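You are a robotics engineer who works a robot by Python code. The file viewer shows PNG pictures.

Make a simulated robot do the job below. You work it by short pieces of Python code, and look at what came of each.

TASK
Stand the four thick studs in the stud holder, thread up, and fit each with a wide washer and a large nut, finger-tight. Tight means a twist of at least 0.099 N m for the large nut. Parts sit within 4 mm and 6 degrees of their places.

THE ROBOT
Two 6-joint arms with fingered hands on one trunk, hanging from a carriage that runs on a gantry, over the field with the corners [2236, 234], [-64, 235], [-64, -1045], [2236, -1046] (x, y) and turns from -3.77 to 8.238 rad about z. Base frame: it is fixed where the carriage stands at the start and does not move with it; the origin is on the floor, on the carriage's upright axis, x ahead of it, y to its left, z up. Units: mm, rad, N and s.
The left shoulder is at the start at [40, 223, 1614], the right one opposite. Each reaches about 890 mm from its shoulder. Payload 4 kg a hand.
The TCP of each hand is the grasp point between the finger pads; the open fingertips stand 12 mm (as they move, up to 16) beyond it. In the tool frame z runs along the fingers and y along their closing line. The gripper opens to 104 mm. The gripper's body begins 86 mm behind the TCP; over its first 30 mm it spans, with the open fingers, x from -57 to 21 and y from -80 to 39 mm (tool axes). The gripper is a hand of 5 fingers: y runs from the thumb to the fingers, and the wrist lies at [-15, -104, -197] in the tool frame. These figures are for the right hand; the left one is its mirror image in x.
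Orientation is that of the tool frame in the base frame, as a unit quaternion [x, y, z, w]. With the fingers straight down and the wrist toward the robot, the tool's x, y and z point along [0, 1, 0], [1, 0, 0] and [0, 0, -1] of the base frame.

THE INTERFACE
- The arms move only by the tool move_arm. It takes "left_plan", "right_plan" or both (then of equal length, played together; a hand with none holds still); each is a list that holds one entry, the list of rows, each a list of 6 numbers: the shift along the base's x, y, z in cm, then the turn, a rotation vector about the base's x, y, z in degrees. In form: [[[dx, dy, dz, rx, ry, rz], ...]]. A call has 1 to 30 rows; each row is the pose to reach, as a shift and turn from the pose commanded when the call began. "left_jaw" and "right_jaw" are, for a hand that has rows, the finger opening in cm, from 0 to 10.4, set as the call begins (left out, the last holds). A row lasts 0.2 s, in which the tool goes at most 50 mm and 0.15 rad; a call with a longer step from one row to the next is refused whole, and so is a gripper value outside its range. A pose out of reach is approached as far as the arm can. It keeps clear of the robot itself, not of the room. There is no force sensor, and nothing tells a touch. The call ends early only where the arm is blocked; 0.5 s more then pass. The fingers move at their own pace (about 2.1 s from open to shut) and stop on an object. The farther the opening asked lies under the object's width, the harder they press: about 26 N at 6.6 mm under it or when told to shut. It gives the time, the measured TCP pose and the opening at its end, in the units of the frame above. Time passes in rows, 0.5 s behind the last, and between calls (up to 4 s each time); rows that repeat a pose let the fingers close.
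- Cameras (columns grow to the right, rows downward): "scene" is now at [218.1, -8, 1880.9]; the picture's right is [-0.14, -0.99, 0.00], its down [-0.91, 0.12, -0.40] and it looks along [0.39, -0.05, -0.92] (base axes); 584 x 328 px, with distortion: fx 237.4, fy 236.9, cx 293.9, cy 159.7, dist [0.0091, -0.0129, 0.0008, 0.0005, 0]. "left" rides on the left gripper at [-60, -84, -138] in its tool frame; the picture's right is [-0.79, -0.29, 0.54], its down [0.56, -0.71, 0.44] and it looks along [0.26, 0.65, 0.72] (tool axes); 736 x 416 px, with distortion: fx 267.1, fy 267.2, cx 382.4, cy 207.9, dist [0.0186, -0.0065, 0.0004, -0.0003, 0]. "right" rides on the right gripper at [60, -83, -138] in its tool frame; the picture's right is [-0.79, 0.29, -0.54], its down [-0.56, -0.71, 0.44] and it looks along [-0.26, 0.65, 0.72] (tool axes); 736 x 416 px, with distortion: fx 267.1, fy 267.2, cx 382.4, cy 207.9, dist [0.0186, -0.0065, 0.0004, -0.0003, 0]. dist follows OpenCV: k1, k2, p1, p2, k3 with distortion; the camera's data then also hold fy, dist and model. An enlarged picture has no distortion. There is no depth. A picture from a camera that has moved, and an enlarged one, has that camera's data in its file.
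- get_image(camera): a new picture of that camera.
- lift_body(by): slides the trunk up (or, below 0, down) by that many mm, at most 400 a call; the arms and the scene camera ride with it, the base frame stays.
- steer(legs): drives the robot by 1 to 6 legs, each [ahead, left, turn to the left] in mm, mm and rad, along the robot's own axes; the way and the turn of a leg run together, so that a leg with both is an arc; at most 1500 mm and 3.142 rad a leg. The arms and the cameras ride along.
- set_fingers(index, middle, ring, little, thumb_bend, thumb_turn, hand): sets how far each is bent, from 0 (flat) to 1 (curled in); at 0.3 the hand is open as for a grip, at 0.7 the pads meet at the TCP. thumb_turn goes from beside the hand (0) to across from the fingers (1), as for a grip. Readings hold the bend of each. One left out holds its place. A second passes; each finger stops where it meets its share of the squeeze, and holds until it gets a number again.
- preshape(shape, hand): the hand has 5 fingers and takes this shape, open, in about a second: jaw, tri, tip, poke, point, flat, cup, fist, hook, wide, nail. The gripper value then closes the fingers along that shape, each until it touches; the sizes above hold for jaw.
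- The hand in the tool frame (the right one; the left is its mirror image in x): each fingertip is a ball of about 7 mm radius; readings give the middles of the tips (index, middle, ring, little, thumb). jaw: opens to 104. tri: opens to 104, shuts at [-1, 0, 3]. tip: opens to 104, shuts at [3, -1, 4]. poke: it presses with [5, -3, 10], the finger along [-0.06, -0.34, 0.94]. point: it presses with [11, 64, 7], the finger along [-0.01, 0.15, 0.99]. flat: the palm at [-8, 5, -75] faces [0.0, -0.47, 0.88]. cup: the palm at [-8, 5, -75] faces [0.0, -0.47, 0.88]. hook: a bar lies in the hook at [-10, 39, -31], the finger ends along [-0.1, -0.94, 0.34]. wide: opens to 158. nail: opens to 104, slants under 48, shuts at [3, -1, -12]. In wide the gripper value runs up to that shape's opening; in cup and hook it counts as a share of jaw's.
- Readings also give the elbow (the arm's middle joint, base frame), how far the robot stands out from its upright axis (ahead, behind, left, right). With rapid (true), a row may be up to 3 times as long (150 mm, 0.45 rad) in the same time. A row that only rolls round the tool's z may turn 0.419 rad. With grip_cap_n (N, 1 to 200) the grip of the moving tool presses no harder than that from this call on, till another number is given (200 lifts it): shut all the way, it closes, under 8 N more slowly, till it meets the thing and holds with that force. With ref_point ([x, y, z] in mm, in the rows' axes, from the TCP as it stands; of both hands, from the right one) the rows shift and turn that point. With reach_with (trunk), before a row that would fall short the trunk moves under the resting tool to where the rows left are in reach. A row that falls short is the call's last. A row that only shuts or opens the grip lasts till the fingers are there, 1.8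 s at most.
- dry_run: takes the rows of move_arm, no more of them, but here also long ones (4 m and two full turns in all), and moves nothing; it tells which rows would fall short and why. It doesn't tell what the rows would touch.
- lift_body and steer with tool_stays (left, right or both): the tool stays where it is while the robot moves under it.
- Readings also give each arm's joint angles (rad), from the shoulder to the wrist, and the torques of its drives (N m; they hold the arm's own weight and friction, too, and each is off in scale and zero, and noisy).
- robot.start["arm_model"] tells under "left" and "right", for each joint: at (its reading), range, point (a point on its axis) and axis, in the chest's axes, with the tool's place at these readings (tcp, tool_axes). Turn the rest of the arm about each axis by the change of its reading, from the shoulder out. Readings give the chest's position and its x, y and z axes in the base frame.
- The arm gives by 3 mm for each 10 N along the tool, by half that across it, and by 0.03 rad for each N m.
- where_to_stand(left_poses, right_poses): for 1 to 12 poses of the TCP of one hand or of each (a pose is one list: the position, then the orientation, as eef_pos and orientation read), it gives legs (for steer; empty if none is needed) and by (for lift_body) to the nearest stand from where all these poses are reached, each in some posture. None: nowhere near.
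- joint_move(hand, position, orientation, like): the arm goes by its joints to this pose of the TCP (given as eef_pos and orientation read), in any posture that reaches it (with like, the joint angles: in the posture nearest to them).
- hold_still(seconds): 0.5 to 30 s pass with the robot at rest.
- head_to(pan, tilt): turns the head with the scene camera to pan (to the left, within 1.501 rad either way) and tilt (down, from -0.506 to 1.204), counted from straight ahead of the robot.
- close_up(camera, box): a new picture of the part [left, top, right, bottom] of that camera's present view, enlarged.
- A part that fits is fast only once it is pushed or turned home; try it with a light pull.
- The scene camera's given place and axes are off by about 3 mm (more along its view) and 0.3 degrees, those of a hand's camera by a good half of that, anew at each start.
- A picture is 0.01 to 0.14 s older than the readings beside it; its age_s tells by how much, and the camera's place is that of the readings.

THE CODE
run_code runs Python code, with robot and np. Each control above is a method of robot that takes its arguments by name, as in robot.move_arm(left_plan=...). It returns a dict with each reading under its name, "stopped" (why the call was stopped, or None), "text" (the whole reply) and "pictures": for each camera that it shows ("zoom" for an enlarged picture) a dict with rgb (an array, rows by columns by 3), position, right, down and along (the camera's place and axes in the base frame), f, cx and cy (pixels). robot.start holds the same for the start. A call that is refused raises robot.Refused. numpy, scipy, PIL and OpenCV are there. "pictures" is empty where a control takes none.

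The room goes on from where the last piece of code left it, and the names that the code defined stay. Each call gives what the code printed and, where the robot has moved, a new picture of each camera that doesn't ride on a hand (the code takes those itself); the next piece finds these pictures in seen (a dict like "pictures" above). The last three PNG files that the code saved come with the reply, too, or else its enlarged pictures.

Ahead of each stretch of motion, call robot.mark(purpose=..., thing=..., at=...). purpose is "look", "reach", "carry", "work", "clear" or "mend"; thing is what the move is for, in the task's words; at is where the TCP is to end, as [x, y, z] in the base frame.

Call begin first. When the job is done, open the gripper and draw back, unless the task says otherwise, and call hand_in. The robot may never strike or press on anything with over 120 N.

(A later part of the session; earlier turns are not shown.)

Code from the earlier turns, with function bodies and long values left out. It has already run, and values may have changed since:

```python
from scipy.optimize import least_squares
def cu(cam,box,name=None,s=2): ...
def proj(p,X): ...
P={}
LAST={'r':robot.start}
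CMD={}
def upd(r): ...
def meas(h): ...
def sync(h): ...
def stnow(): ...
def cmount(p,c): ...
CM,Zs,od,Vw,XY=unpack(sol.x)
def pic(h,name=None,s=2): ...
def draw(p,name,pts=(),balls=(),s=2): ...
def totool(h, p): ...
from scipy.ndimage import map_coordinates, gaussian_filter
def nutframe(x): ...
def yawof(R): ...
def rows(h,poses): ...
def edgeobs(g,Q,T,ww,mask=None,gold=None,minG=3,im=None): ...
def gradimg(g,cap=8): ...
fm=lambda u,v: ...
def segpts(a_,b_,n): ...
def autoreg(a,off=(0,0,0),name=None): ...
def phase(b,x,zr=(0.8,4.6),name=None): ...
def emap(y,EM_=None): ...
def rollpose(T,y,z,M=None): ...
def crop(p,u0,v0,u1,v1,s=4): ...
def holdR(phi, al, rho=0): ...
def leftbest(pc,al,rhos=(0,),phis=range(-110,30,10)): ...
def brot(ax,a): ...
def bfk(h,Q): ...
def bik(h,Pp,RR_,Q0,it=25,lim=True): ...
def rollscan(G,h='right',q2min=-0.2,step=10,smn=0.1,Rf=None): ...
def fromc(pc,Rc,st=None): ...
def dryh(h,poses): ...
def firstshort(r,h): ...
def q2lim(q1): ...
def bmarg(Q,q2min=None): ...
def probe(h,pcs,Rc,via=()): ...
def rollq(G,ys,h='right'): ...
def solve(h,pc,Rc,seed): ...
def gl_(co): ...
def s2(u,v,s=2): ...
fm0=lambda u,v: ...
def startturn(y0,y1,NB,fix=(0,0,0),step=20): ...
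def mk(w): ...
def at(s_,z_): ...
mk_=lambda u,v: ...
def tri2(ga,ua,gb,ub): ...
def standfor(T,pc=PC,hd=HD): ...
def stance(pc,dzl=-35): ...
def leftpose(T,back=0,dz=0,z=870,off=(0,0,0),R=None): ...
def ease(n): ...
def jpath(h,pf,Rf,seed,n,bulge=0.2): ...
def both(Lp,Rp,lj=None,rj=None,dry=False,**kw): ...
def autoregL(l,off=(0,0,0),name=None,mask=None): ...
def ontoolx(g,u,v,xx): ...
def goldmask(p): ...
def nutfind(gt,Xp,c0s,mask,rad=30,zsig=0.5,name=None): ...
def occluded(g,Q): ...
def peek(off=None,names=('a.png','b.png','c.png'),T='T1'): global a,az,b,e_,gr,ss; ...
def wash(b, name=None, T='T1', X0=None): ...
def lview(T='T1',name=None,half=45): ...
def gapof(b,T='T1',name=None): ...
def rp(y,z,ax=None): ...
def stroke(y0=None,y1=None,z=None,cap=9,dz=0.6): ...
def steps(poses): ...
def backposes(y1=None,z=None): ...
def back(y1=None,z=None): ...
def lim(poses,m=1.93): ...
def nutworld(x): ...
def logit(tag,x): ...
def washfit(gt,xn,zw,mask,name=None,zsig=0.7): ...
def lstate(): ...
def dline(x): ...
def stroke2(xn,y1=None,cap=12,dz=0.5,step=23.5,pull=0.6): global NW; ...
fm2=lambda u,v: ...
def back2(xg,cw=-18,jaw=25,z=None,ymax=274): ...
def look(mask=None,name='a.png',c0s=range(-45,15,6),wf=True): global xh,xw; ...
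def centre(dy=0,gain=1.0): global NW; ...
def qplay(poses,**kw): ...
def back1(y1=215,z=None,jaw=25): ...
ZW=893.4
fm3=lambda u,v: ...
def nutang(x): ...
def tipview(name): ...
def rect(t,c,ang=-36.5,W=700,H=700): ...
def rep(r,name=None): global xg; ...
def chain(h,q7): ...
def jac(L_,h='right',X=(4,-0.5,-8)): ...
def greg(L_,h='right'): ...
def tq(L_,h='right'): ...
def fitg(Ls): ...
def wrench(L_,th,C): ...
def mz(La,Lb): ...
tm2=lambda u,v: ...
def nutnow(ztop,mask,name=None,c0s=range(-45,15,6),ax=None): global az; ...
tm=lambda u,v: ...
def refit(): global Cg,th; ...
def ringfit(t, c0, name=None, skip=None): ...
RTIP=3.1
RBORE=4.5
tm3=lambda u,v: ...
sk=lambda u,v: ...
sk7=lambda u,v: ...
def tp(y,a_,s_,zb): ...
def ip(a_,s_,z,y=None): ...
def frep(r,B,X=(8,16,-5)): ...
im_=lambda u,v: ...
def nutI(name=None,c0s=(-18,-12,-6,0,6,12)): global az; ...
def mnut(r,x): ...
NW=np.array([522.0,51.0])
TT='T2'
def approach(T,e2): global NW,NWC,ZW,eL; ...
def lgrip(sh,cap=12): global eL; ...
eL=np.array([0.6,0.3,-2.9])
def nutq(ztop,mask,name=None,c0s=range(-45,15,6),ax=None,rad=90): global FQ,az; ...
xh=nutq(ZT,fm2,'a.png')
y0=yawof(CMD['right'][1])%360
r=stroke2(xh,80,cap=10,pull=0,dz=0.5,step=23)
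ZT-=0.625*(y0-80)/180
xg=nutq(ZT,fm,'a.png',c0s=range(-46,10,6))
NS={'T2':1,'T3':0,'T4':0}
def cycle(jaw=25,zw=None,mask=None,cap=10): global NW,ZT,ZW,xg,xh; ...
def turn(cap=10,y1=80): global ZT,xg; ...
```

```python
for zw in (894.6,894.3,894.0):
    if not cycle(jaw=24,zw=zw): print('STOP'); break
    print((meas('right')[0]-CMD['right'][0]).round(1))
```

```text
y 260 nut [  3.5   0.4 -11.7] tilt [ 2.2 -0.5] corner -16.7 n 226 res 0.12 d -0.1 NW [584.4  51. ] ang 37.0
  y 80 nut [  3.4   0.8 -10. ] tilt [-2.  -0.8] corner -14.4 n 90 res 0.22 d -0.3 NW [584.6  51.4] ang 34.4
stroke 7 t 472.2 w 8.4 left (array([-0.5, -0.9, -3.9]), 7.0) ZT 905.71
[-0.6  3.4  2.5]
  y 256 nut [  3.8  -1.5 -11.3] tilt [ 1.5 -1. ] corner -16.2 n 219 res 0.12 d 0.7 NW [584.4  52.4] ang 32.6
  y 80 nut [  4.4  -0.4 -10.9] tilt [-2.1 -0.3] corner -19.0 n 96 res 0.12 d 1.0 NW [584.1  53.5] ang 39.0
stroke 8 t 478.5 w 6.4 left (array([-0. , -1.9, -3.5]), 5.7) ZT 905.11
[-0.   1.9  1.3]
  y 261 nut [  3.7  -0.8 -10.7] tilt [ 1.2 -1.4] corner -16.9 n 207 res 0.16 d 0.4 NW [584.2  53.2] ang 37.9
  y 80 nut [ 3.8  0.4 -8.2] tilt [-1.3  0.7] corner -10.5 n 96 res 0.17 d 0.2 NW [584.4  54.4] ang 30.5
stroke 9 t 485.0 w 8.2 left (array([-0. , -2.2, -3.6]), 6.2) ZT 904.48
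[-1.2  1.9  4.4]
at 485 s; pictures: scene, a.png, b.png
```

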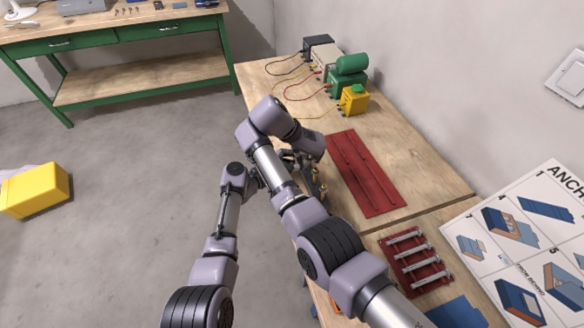

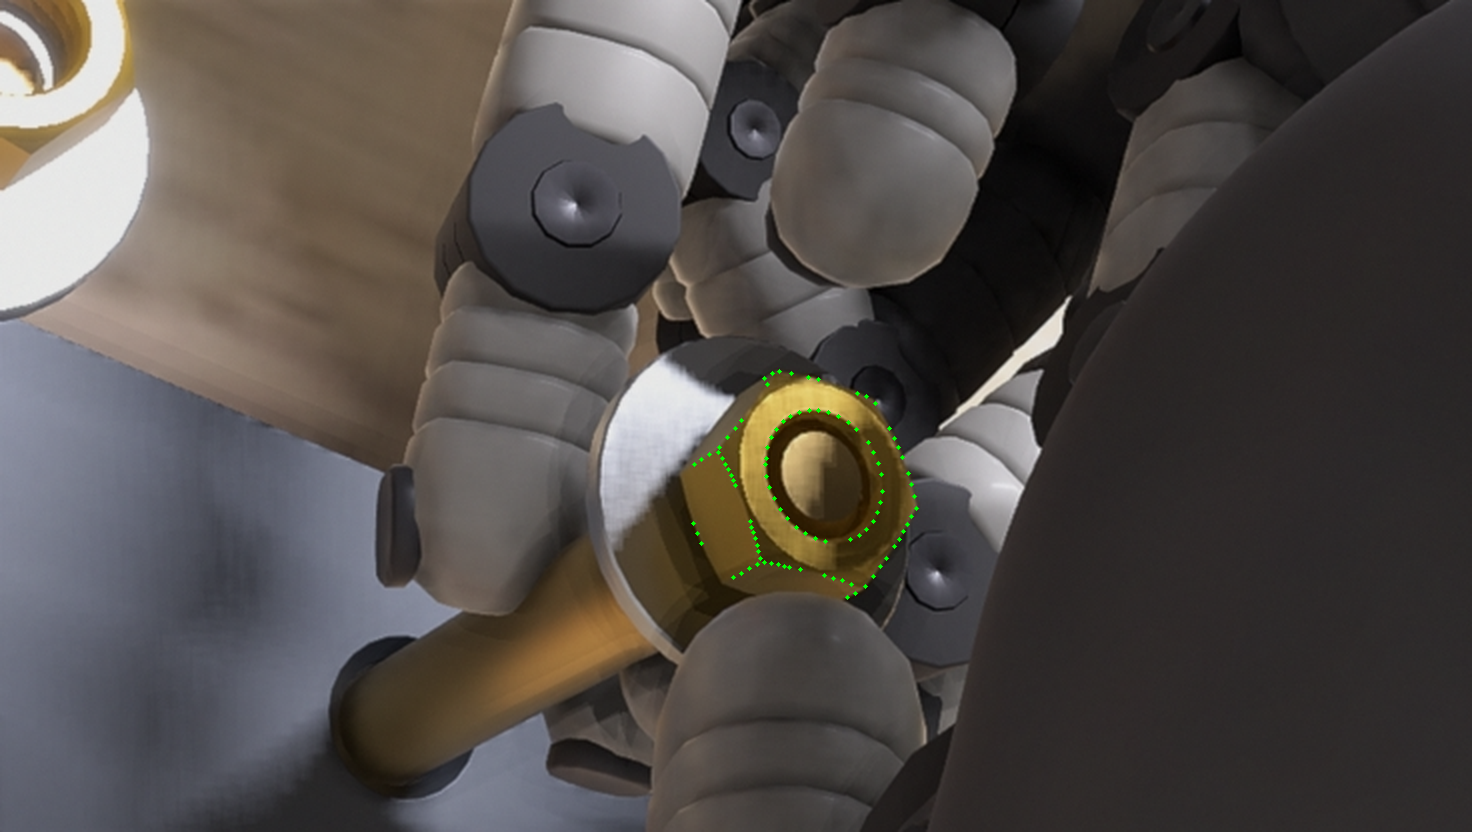

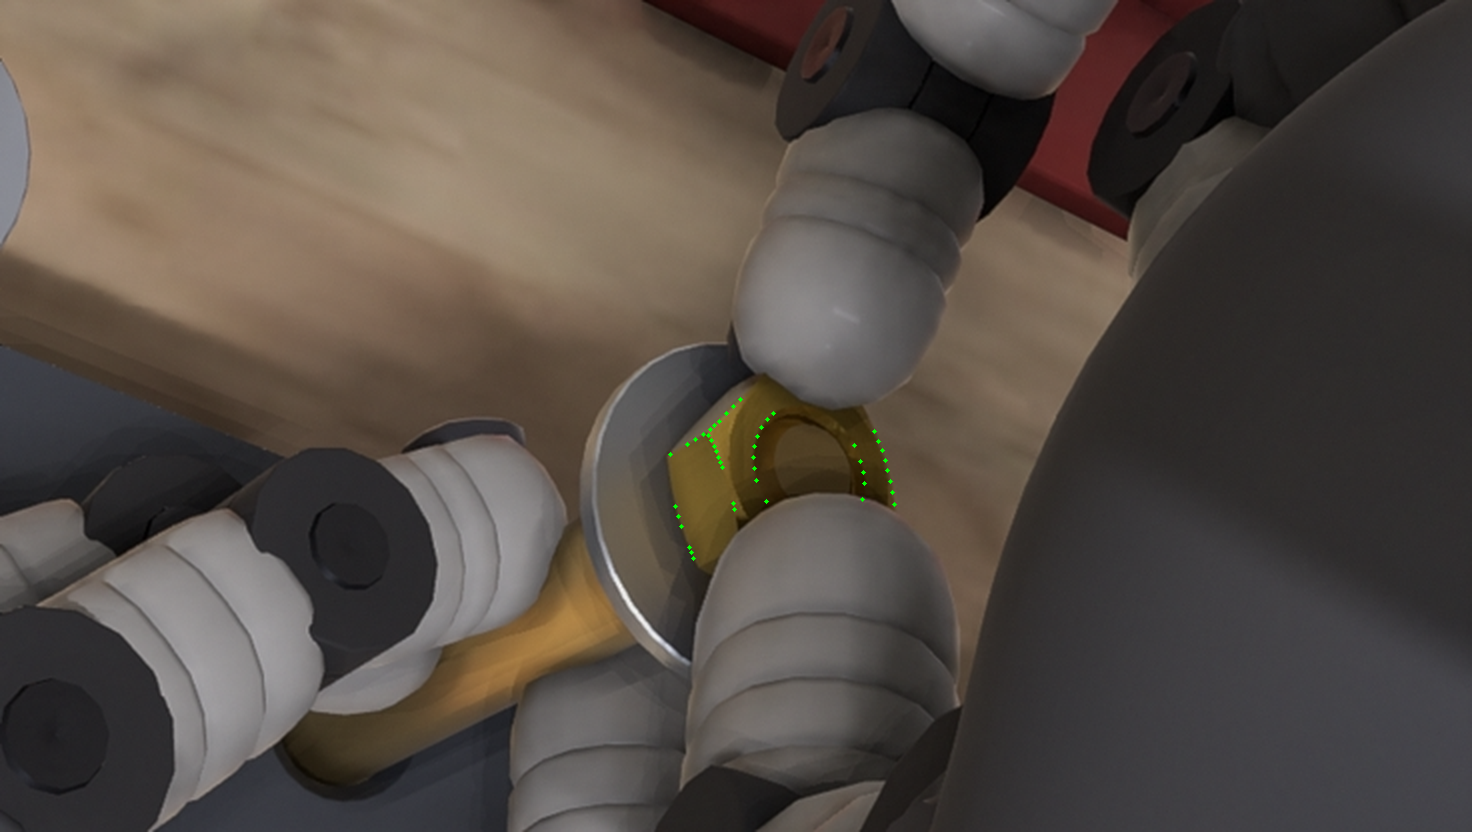

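```python
print(RTIP,RBORE)
def tiph(x,name=None,hs=np.arange(-1.5,2.3,0.04)):
    full=totool('right',pic('right')); u,v=proj(full,x[:3])[0]
    g=totool('right',cmount(cu('right',[round(u-36),round(v-20),round(u+35),round(v+20)]),CM['r'])); im=gaussian_filter(g['rgb'].astype(float),(0.7,0.7,0))
    X,a,b_,n=nutframe(x); t_=np.arange(0,2*np.pi,np.pi/40); Rg=np.cos(t_)[:,None]*a+np.sin(t_)[:,None]*b_; Tg=-np.sin(t_)[:,None]*a+np.cos(t_)[:,None]*b_
    e=g['position']-X; e/=np.linalg.norm(e); near=Rg@e/np.linalg.norm(np.cross(e,n))>-0.3; G_=gradimg(g)
    def geo(p_): C=X+p_[0]*a+p_[1]*b_; return np.r_[C+p_[2]*n+RTIP*Rg,C+RBORE*Rg[near]],np.r_[Tg,Tg[near]]
    sc_=[map_coordinates(G_,proj(g,X+h*n+RTIP*Rg).T[::-1],order=1).mean() for h in hs]; p_=np.array([0,0,hs[int(np.argmax(sc_))]])
    for ww in(3,2,2):
        Q,T=geo(p_); ok,O,N=edgeobs(g,Q,T,ww,None,None,1.0,im=im)
        s=least_squares(lambda p_:np.sum((proj(g,geo(p_)[0][ok])-O[ok])*N[ok],1),p_,loss='cauchy',f_scale=0.3); p_=s.x
    if name: draw(g,name,pts=geo(p_)[0][ok])
    print('  tip h',p_[2].round(2),'shift',p_[:2].round(2),'n',ok.sum(),'res',np.median(np.abs(s.fun)).round(2),'-> ZT',round(904.2-p_[2],2),'model',round(ZT,2)); return p_[2]
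ZW=893.8; r=back2(xg,jaw=22); xh=nutq(ZT,fm3,'a.png',c0s=range(-42,7,6)); print((meas('right')[0]-CMD['right'][0]).round(1)); h=tiph(xh,'b.png')
```

```text
3.1 4.5
  y 253 nut [  3.7   0.8 -10.4] tilt [ 1.7 -1.1] corner -19.7 n 217 res 0.13 d 0.0 NW [583.5  52.2] ang 32.2
[1.5 1.8 1.1]
  tip h 0.31 shift [-0.04  0.13] n 69 res 0.28 -> ZT 903.89 model 904.48
at 488 s; pictures: scene, a.png, b.png
```

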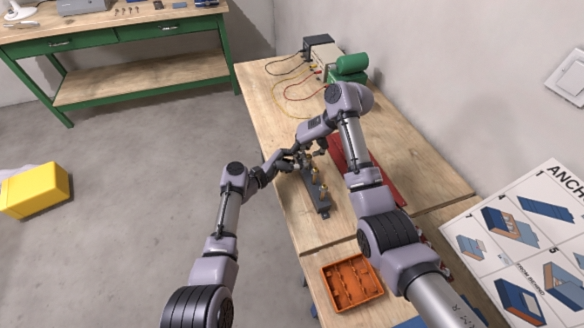

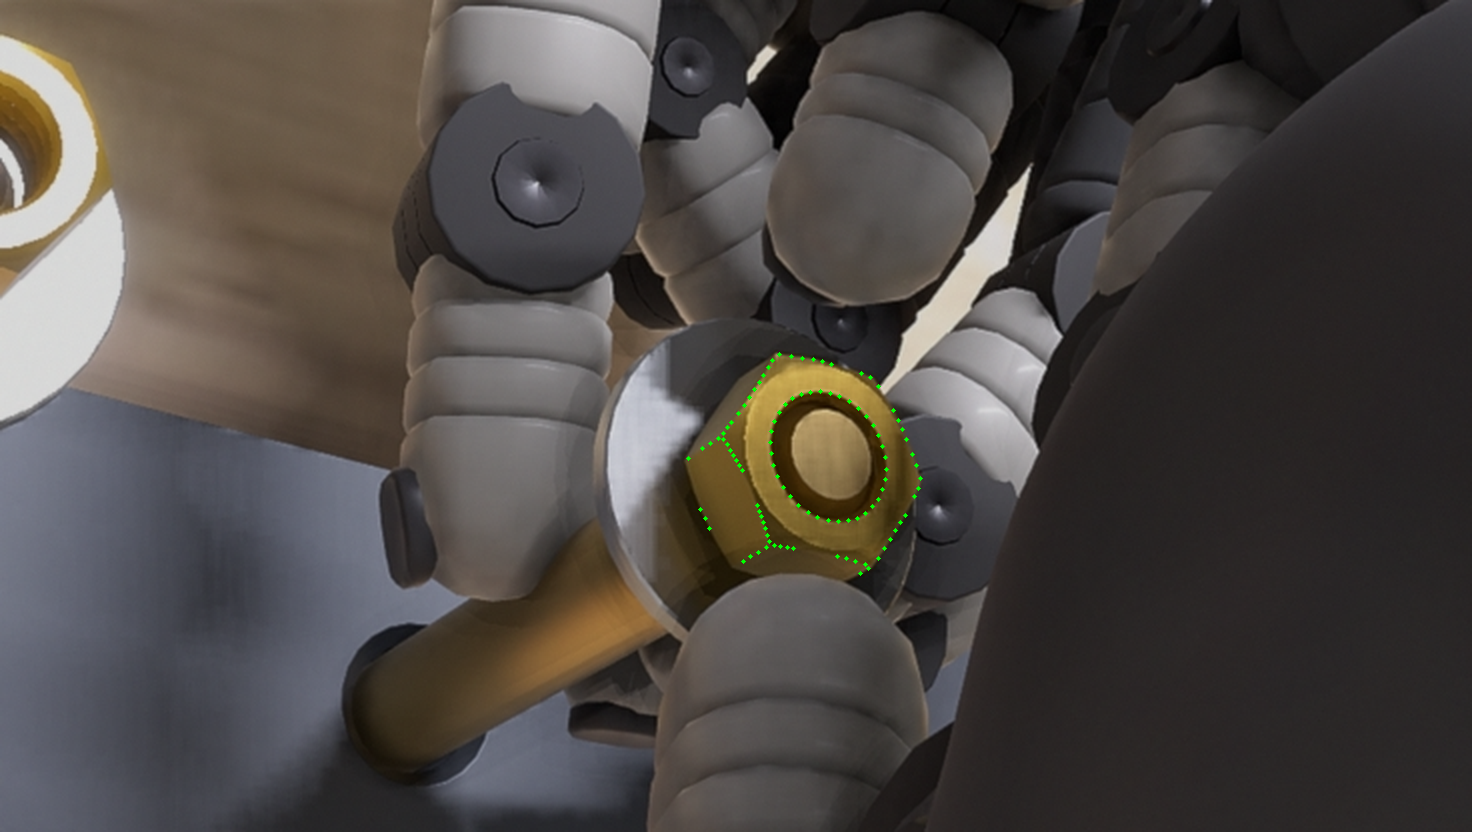

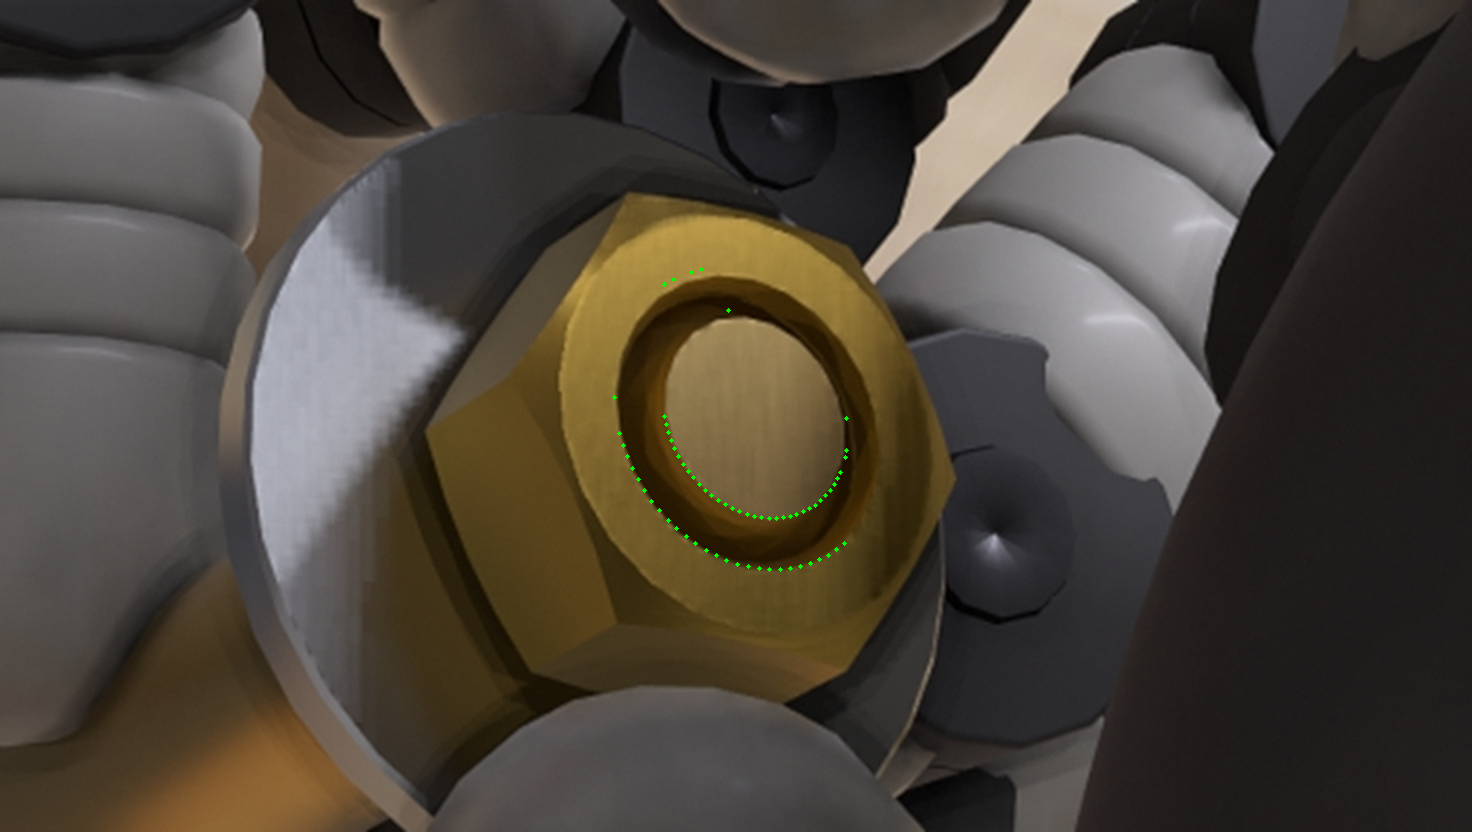

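```python
def tiph(x,name=None,hs=np.arange(-1.5,2.3,0.04)):
    full=totool('right',pic('right')); u,v=proj(full,x[:3])[0]
    g=totool('right',cmount(cu('right',[round(u-36),round(v-20),round(u+35),round(v+20)]),CM['r'])); im=gaussian_filter(g['rgb'].astype(float),(0.7,0.7,0))
    X,a,b_,n=nutframe(x); t_=np.arange(0,2*np.pi,np.pi/40); Rg=np.cos(t_)[:,None]*a+np.sin(t_)[:,None]*b_; Tg=-np.sin(t_)[:,None]*a+np.cos(t_)[:,None]*b_
    e=g['position']-X; e/=np.linalg.norm(e); near=Rg@e/np.linalg.norm(np.cross(e,n))>-0.45; G_=gradimg(g)
    def geo(p_): C=X+p_[0]*a+p_[1]*b_; return np.r_[C+p_[3]*(p_[2]*n+RTIP*Rg),C+p_[3]*RBORE*Rg[near]],np.r_[Tg,Tg[near]]
    sc_=[map_coordinates(G_,proj(g,X+0.97*(h*n+RTIP*Rg)).T[::-1],order=1).mean() for h in hs]; p_=np.array([0,0,hs[int(np.argmax(sc_))],0.97])
    for ww in(4,3,2,2):
        Q,T=geo(p_); ok,O,N=edgeobs(g,Q,T,ww,None,None,1.0,im=im)
        s=least_squares(lambda p_:np.sum((proj(g,geo(p_)[0][ok])-O[ok])*N[ok],1),p_,loss='cauchy',f_scale=0.3); p_=s.x
    if name: draw(g,name,pts=geo(p_)[0][ok])
    print('  tip h',p_[2].round(2),'shift',p_[:2].round(2),'k',p_[3].round(3),'n',ok.sum(),'res',np.median(np.abs(s.fun)).round(2),'-> ZT',round(904.2-p_[2],2),'model',round(ZT,2)); return p_[2]
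h=tiph(xh,'b.png')
```

```text
tip h 0.42 shift [ 0.01 -0.03] k 0.965 n 130 res 0.2 -> ZT 903.78 model 904.48
at 488 s; pictures: b.png
```

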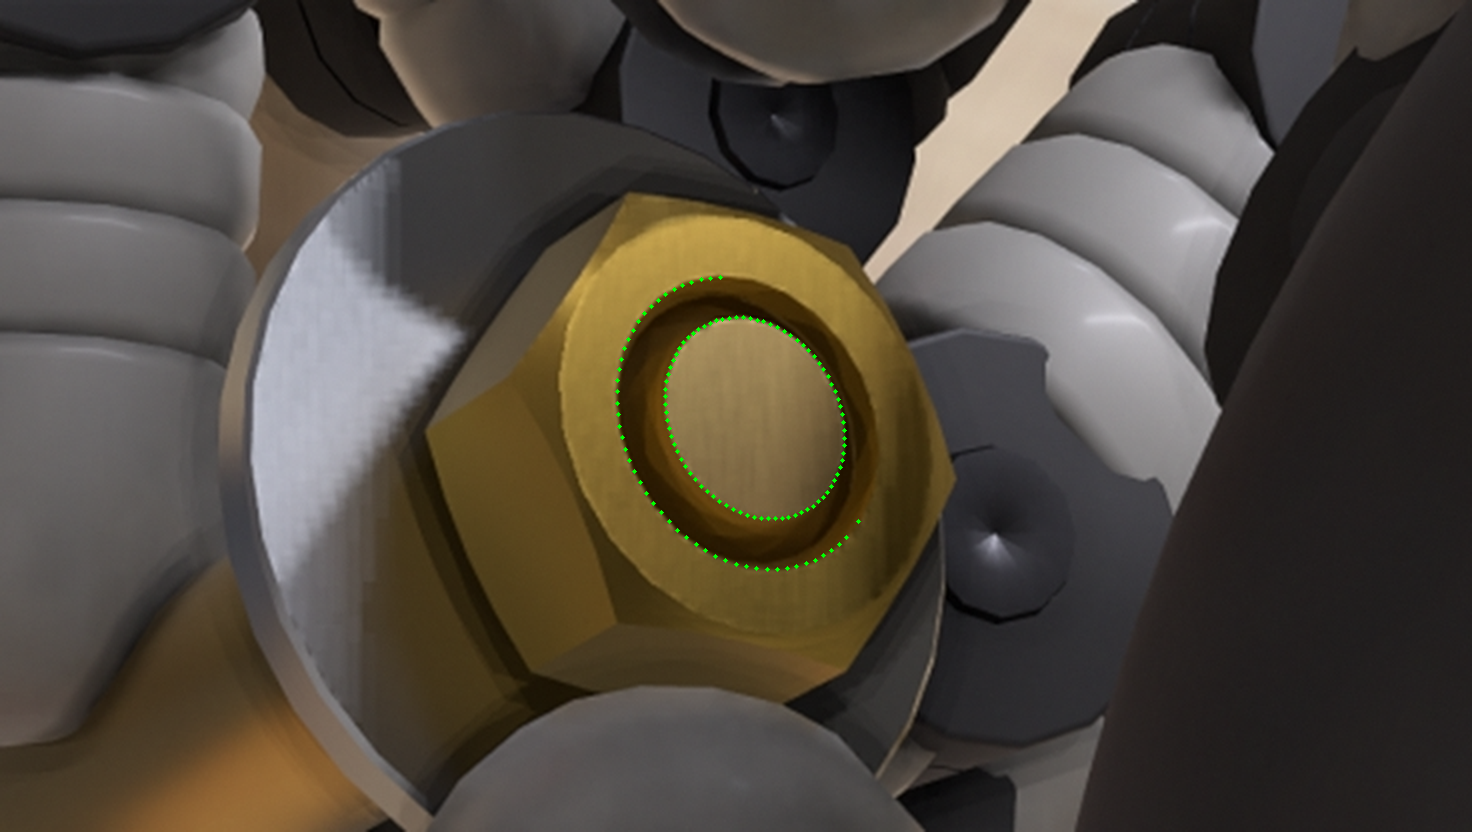

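```python
ZT=903.8
ok=turn(); print(ok,(meas('right')[0]-CMD['right'][0]).round(1))
if ok:
    ZW=893.4; r=back2(xg,jaw=21); xh=nutq(ZT,fm3,'a.png',c0s=range(-42,7,6)); print((meas('right')[0]-CMD['right'][0]).round(1)); h=tiph(xh,'c.png')
```

```text
y 80 nut [ 3.3  1.3 -8.2] tilt [-1.1  0.6] corner -12.3 n 87 res 0.21 d -0.5 NW [584.1  52.7] ang 32.3
stroke 10 t 491.3 w 8.1 left (array([ 0.5, -2.7, -3.7]), 5.0) ZT 903.2
True [1.1 3.5 2. ]
  y 254 nut [ 4.2 -2.5 -9.6] tilt [ 1.4 -2.2] corner -18.0 n 179 res 0.17 d 1.3 NW [584.2  54.4] ang 32.4
[2.2 1.2 1. ]
  tip h 1.07 shift [ 0.   -0.03] k 0.964 n 132 res 0.2 -> ZT 903.13 model 903.2
at 494 s; pictures: scene, b.png, a.png, c.png
```

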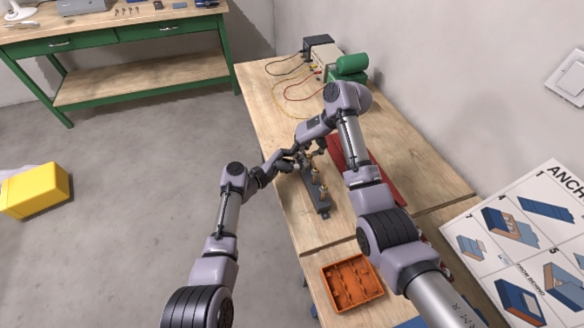

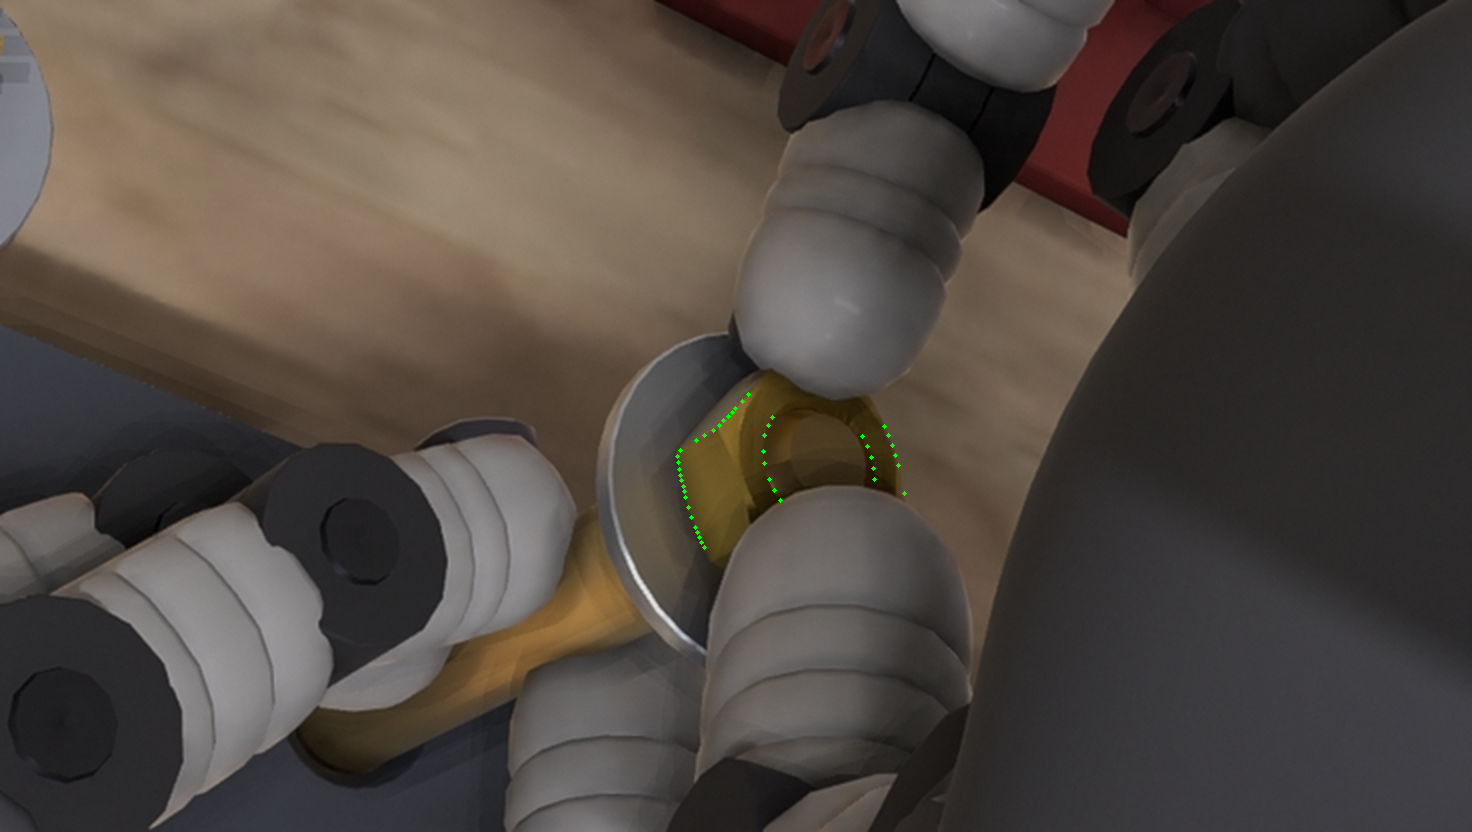

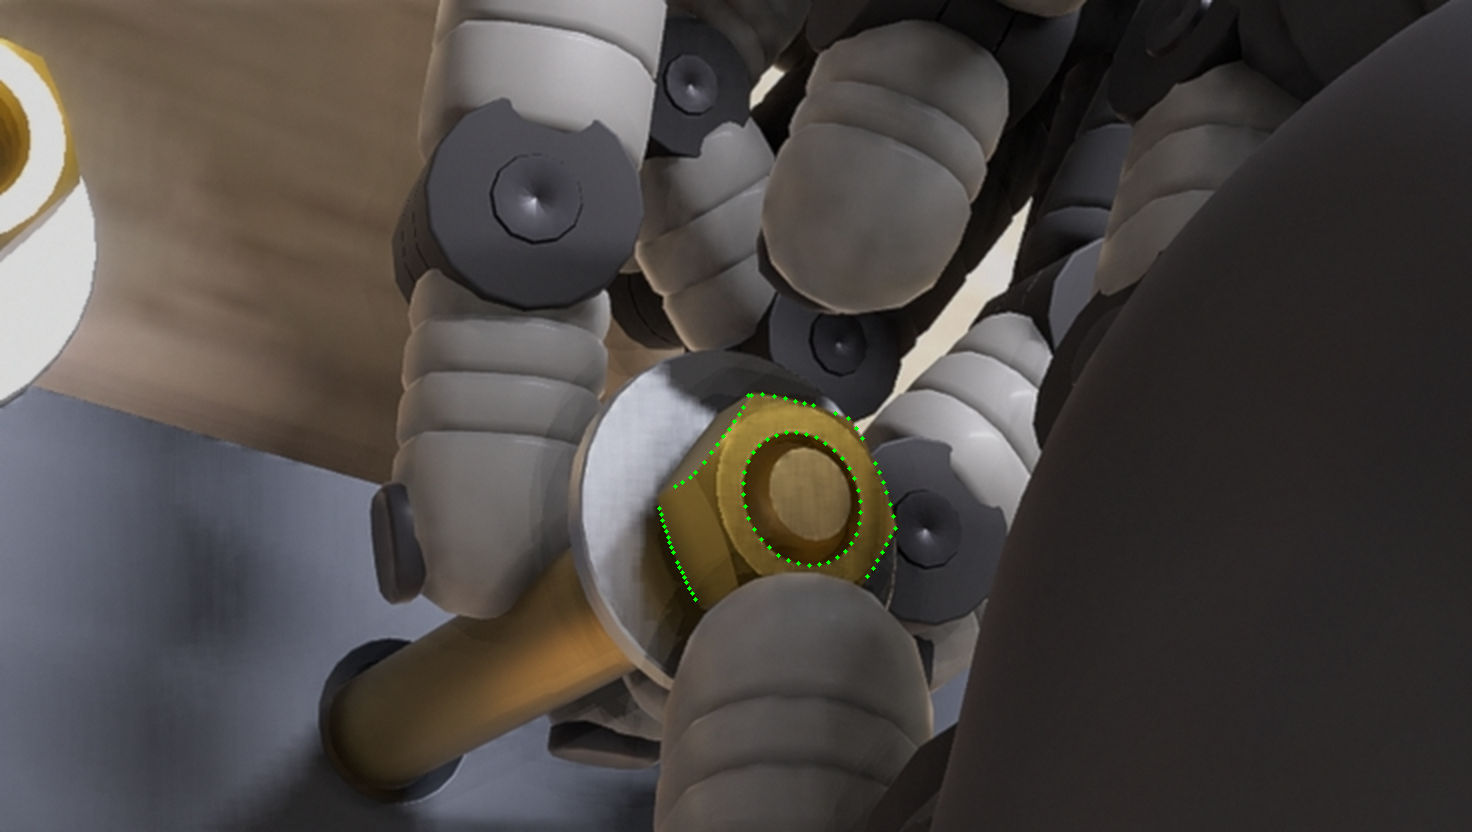

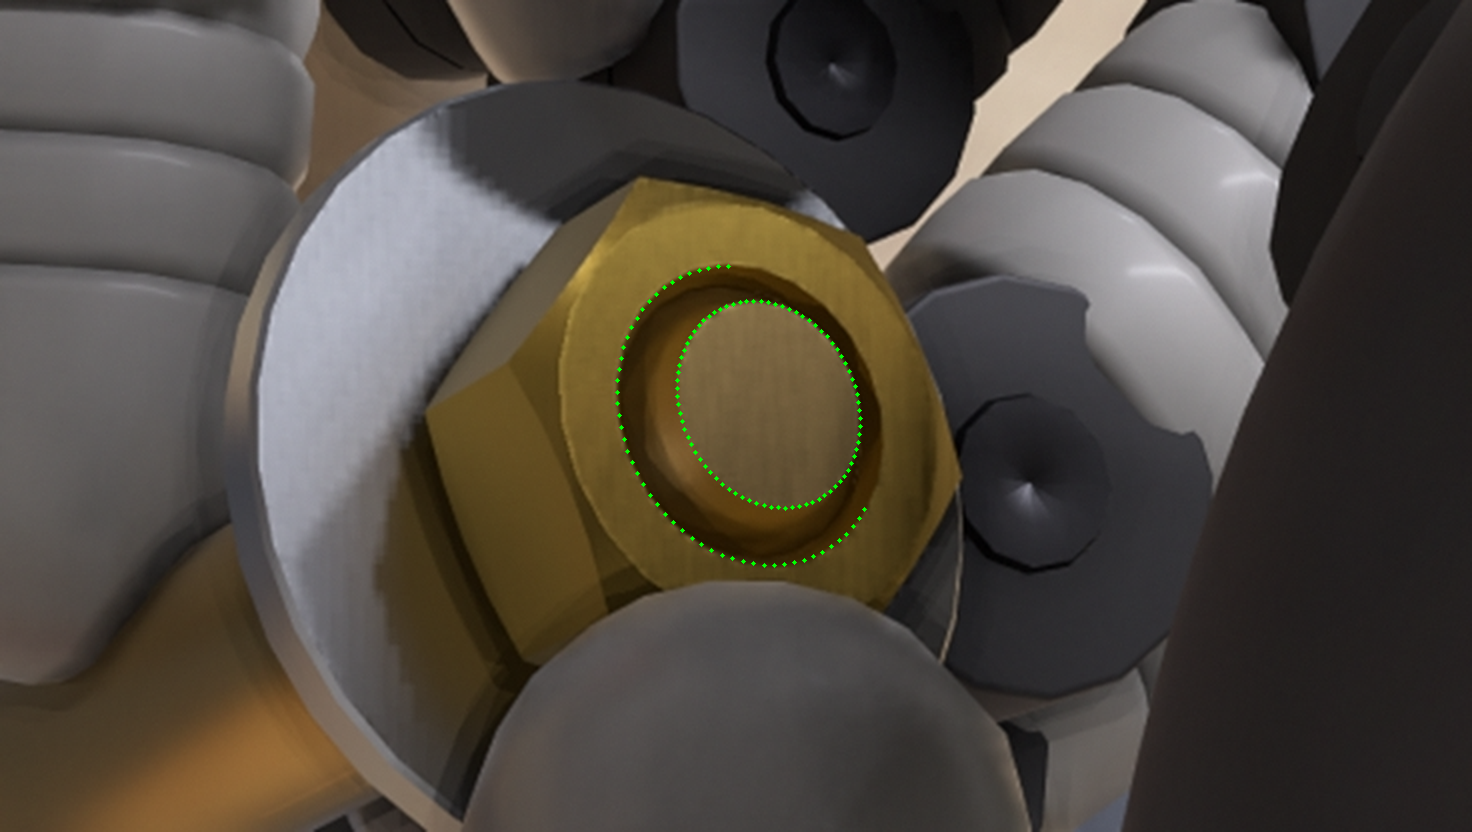

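```python
r=LAST['r']; print(r['left_fingertips'],r['left_bend'],lstate()); print(CMD['left'][0],CMD['left'][1].round(2))
cu('left',[340,190,480,270],'a.png')
pL,RL_=meas('left'); 
for zz in (869,):
    f_=(zz-800)/(903-800); S=np.r_[P['T2'][:2]+(nutworld(xh)-P['T2'][:2])*f_,zz]; print(RL_.T@(S-pL), RL_.T@(S-CMD['left'][0]-eL))
```

```text
[[-6.1, 10.0, 3.9], [10.4, 10.0, 4.0], [27.7, -4.1, -65.7], [43.2, -7.6, -70.2], [-0.1, -7.2, 2.8]] [0.69, 0.68, 1.0, 1.0, 0.68, 1.0] (array([ 0.4, -1.5, -2.8]), 6.2)
[581.23  48.82 872.97] [[-0.05 -0.95  0.29]
 [-0.15  0.3   0.94]
 [-0.99  0.   -0.16]]
[ 0.09 -0.05  6.93] [ 0.25 -0.38  5.13]
at 494 s; pictures: a.png
```

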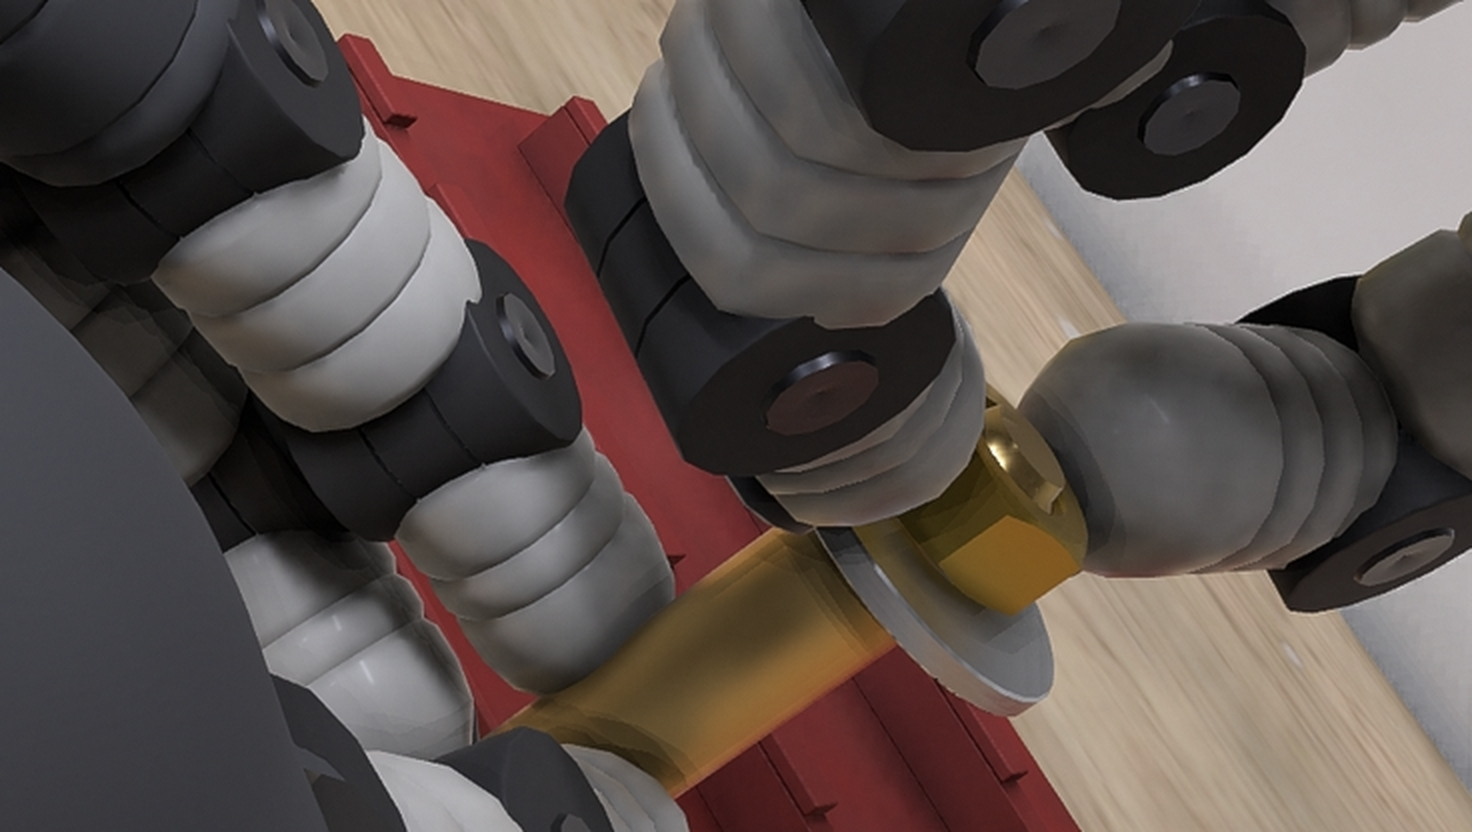

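```python
LSH=None
def _qplay(poses,**kw):
    global LSH
    a_={'right_plan':[rows('right',poses)]}
    if 'jaw' in kw: a_['right_jaw']=kw.pop('jaw')/10
    Lp=None
    if LSH is not None:
        pL,RL_=CMD['left']; Lp=[(pL+RL_@np.array(LSH,float)*min(1,(k+1)/4),RL_) for k in range(len(poses))]; a_['left_plan']=[rows('left',Lp)]; LSH=None
    r=upd(robot.move_arm(**a_,**kw)); CMD['right']=poses[-1]
    if Lp: CMD['left']=Lp[-1]
    if 'out of reach' in r['text'] or r.get('stopped'): print('!!',r['text'][:300]); sync('right'); r['short']=True
    return r
xh[:2]=(4.4,-0.8); LSH=(0,0,2.0); ZT=903.15
ok=turn(cap=13); print(ok,(meas('right')[0]-CMD['right'][0]).round(1),LAST['r']['left_fingertips'])
```

```text
y 80 nut [ 3.4 -0.5 -9. ] tilt [-1.7  5. ] corner -9.1 n 81 res 0.29 d 0.1 NW [585.   52.8] ang 29.1
stroke 11 t 497.3 w 6.6 left (array([-2.1, -4.1, -2.5]), 5.4) ZT 902.54
False [-0.7  2.9  4.1] [[-5.8, 7.7, 3.3], [9.1, 9.5, 4.6], [27.7, -4.1, -65.7], [43.2, -7.6, -70.2], [-0.6, -9.0, 2.4]]
at 497 s; pictures: scene, b.png
```

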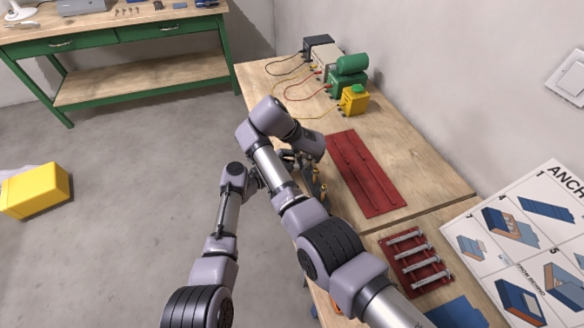

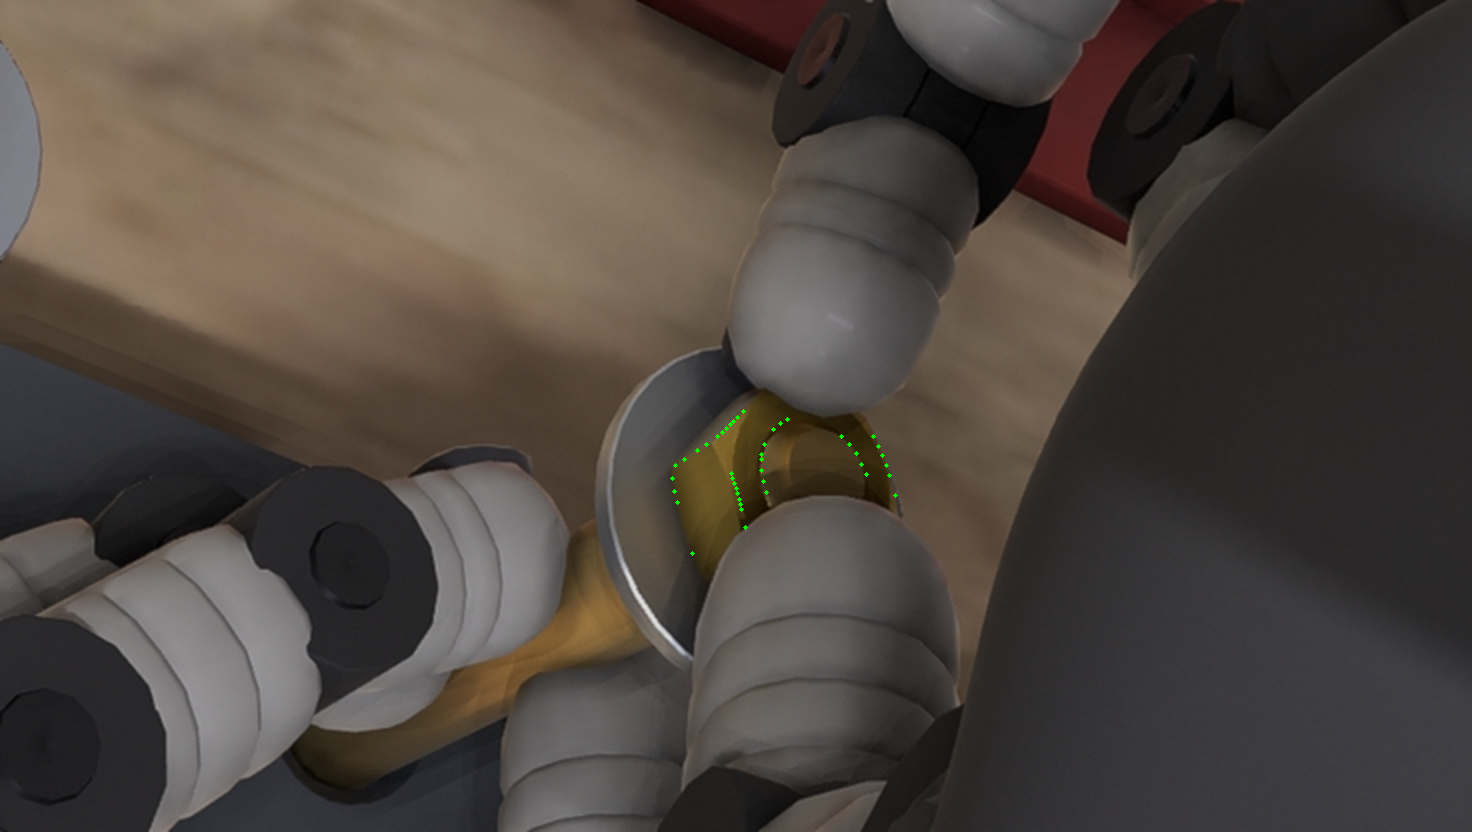

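```python
xg[5]=np.radians(-11); ZW=893.2; NW=NW+[0.3,0.6]; r=back2(xg,jaw=21); xh=nutq(ZT,fm3,'a.png',c0s=range(-42,7,6)); print((meas('right')[0]-CMD['right'][0]).round(1),lstate(),r['left_fingertips']); h=tiph(xh,'c.png')
```

```text
y 253 nut [ 3.3 -1.  -9.4] tilt [ 1.6 -2.2] corner -17.5 n 161 res 0.14 d 0.1 NW [583.8  54.1] ang 30.5
[0.1 1.6 2.4] (array([-0.5, -3.9, -2.3]), 6.0) [[-6.5, 8.9, 3.4], [9.6, 8.8, 2.8], [27.7, -4.1, -65.7], [43.2, -7.6, -70.2], [0.4, -8.0, 2.3]]
  tip h 1.74 shift [-0.01 -0.03] k 0.965 n 131 res 0.21 -> ZT 902.46 model 902.54
at 501 s; pictures: scene, a.png, c.png
```

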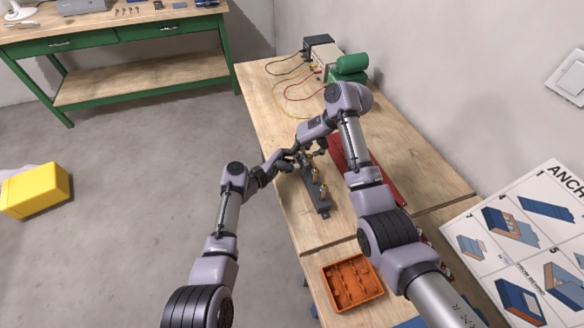

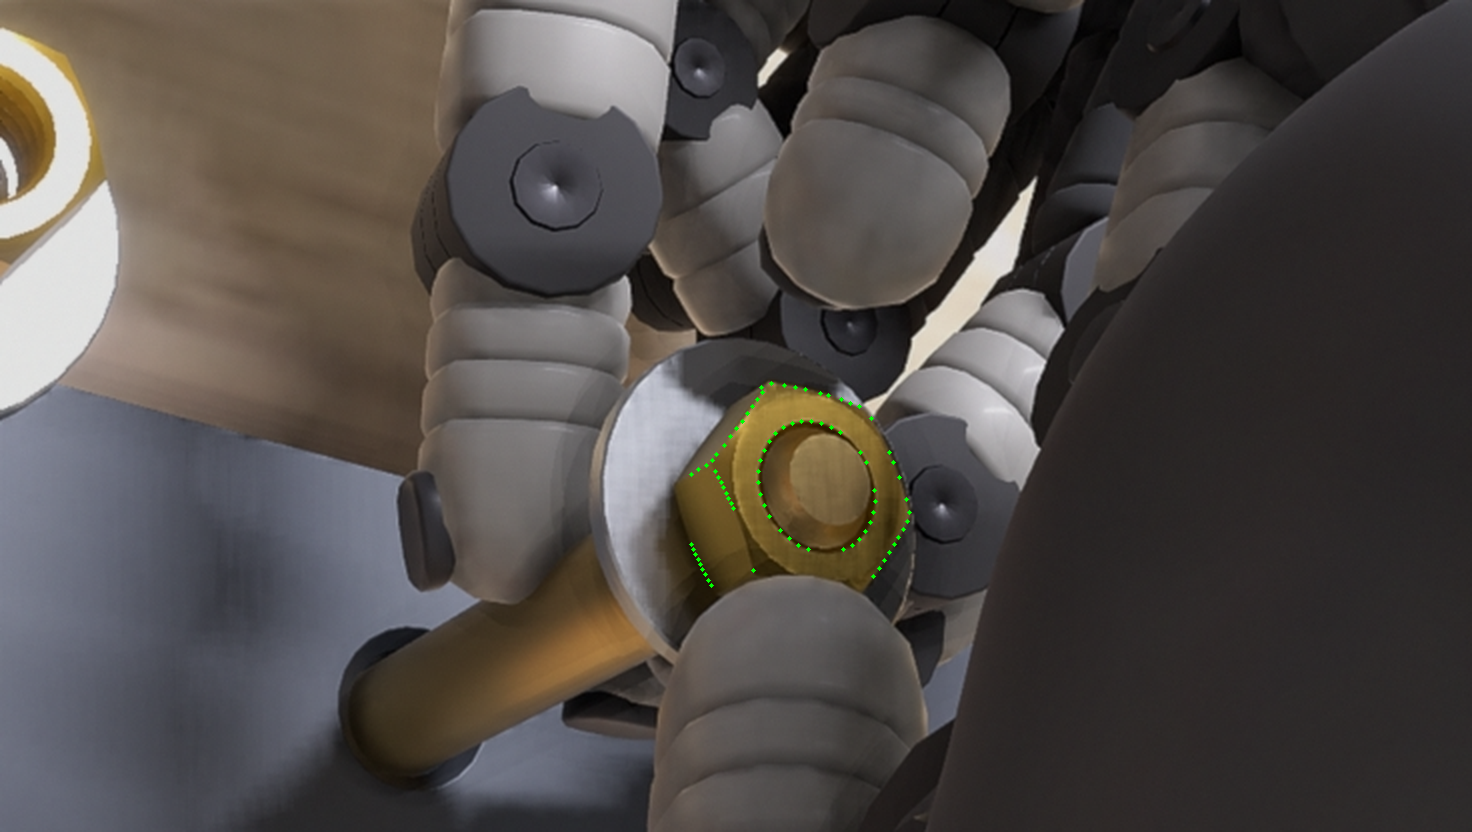

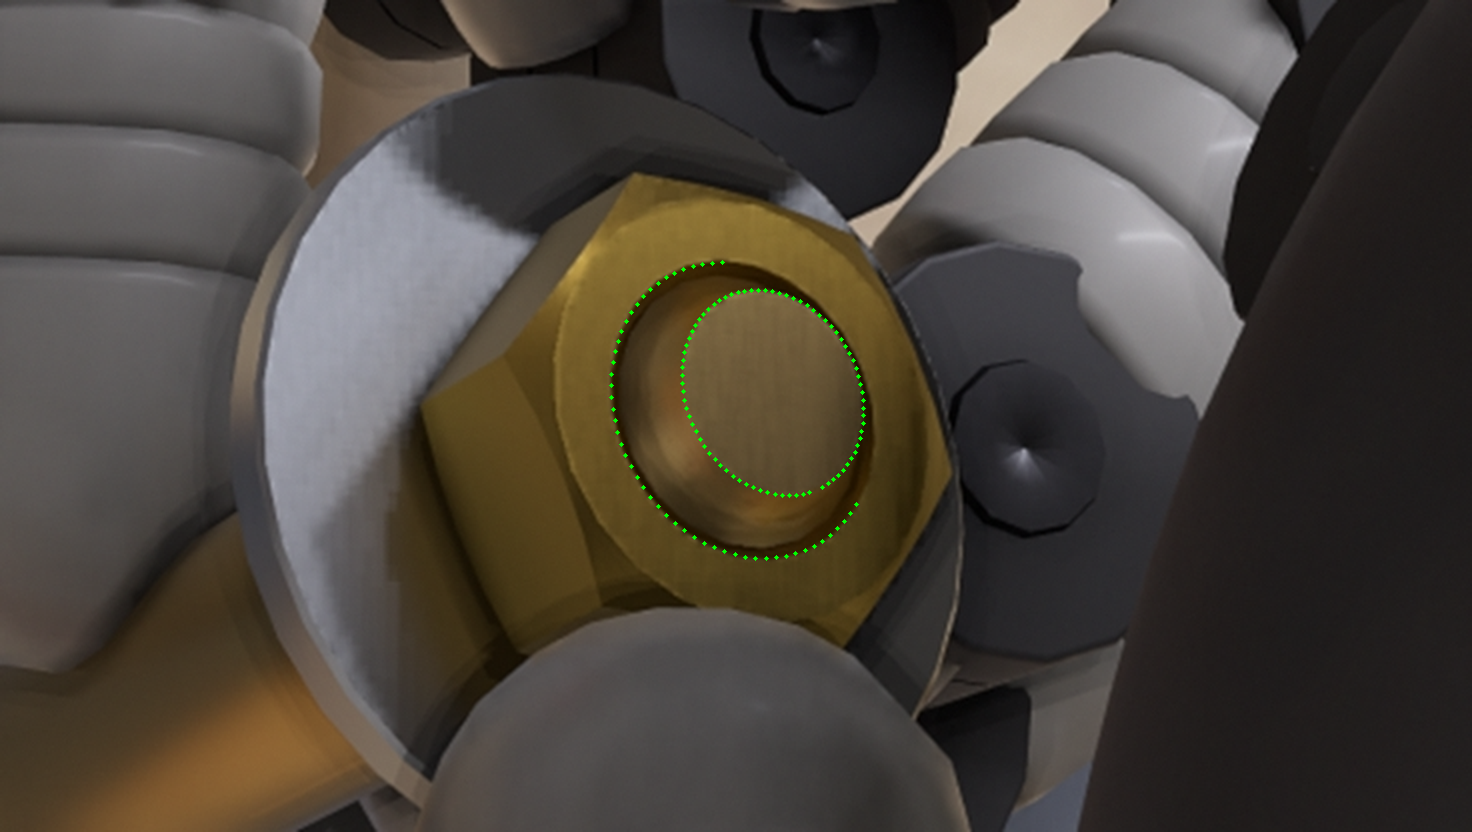

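```python
robot.mark(purpose='work',thing='large nut, tighten it',at=[584,53,892])
y0=yawof(CMD['right'][1])%360; xn=xh.copy(); xn[0]=4.0; ZT=902.4
B0=LAST['r']
r=stroke2(xn,y0-56,cap=26,pull=0,dz=0.9,step=8); print(r['t'],r['right_gripper_width'],lstate(),(meas('right')[0]-CMD['right'][0]).round(1))
xg=nutq(ZT,fm,'b.png',c0s=range(-58,2,6))
```

```text
504.0 5.8 (array([-0.6, -3.6, -2.2]), 7.9) [-0.7  1.4  4.7]
  y 197 nut [ 2.7 -0.8 -9.6] tilt [-0.2 -0.4] corner -23.7 n 106 res 0.2 d -0.6 NW [583.8  55.1] ang 40.7
at 504 s; pictures: scene, b.png
```

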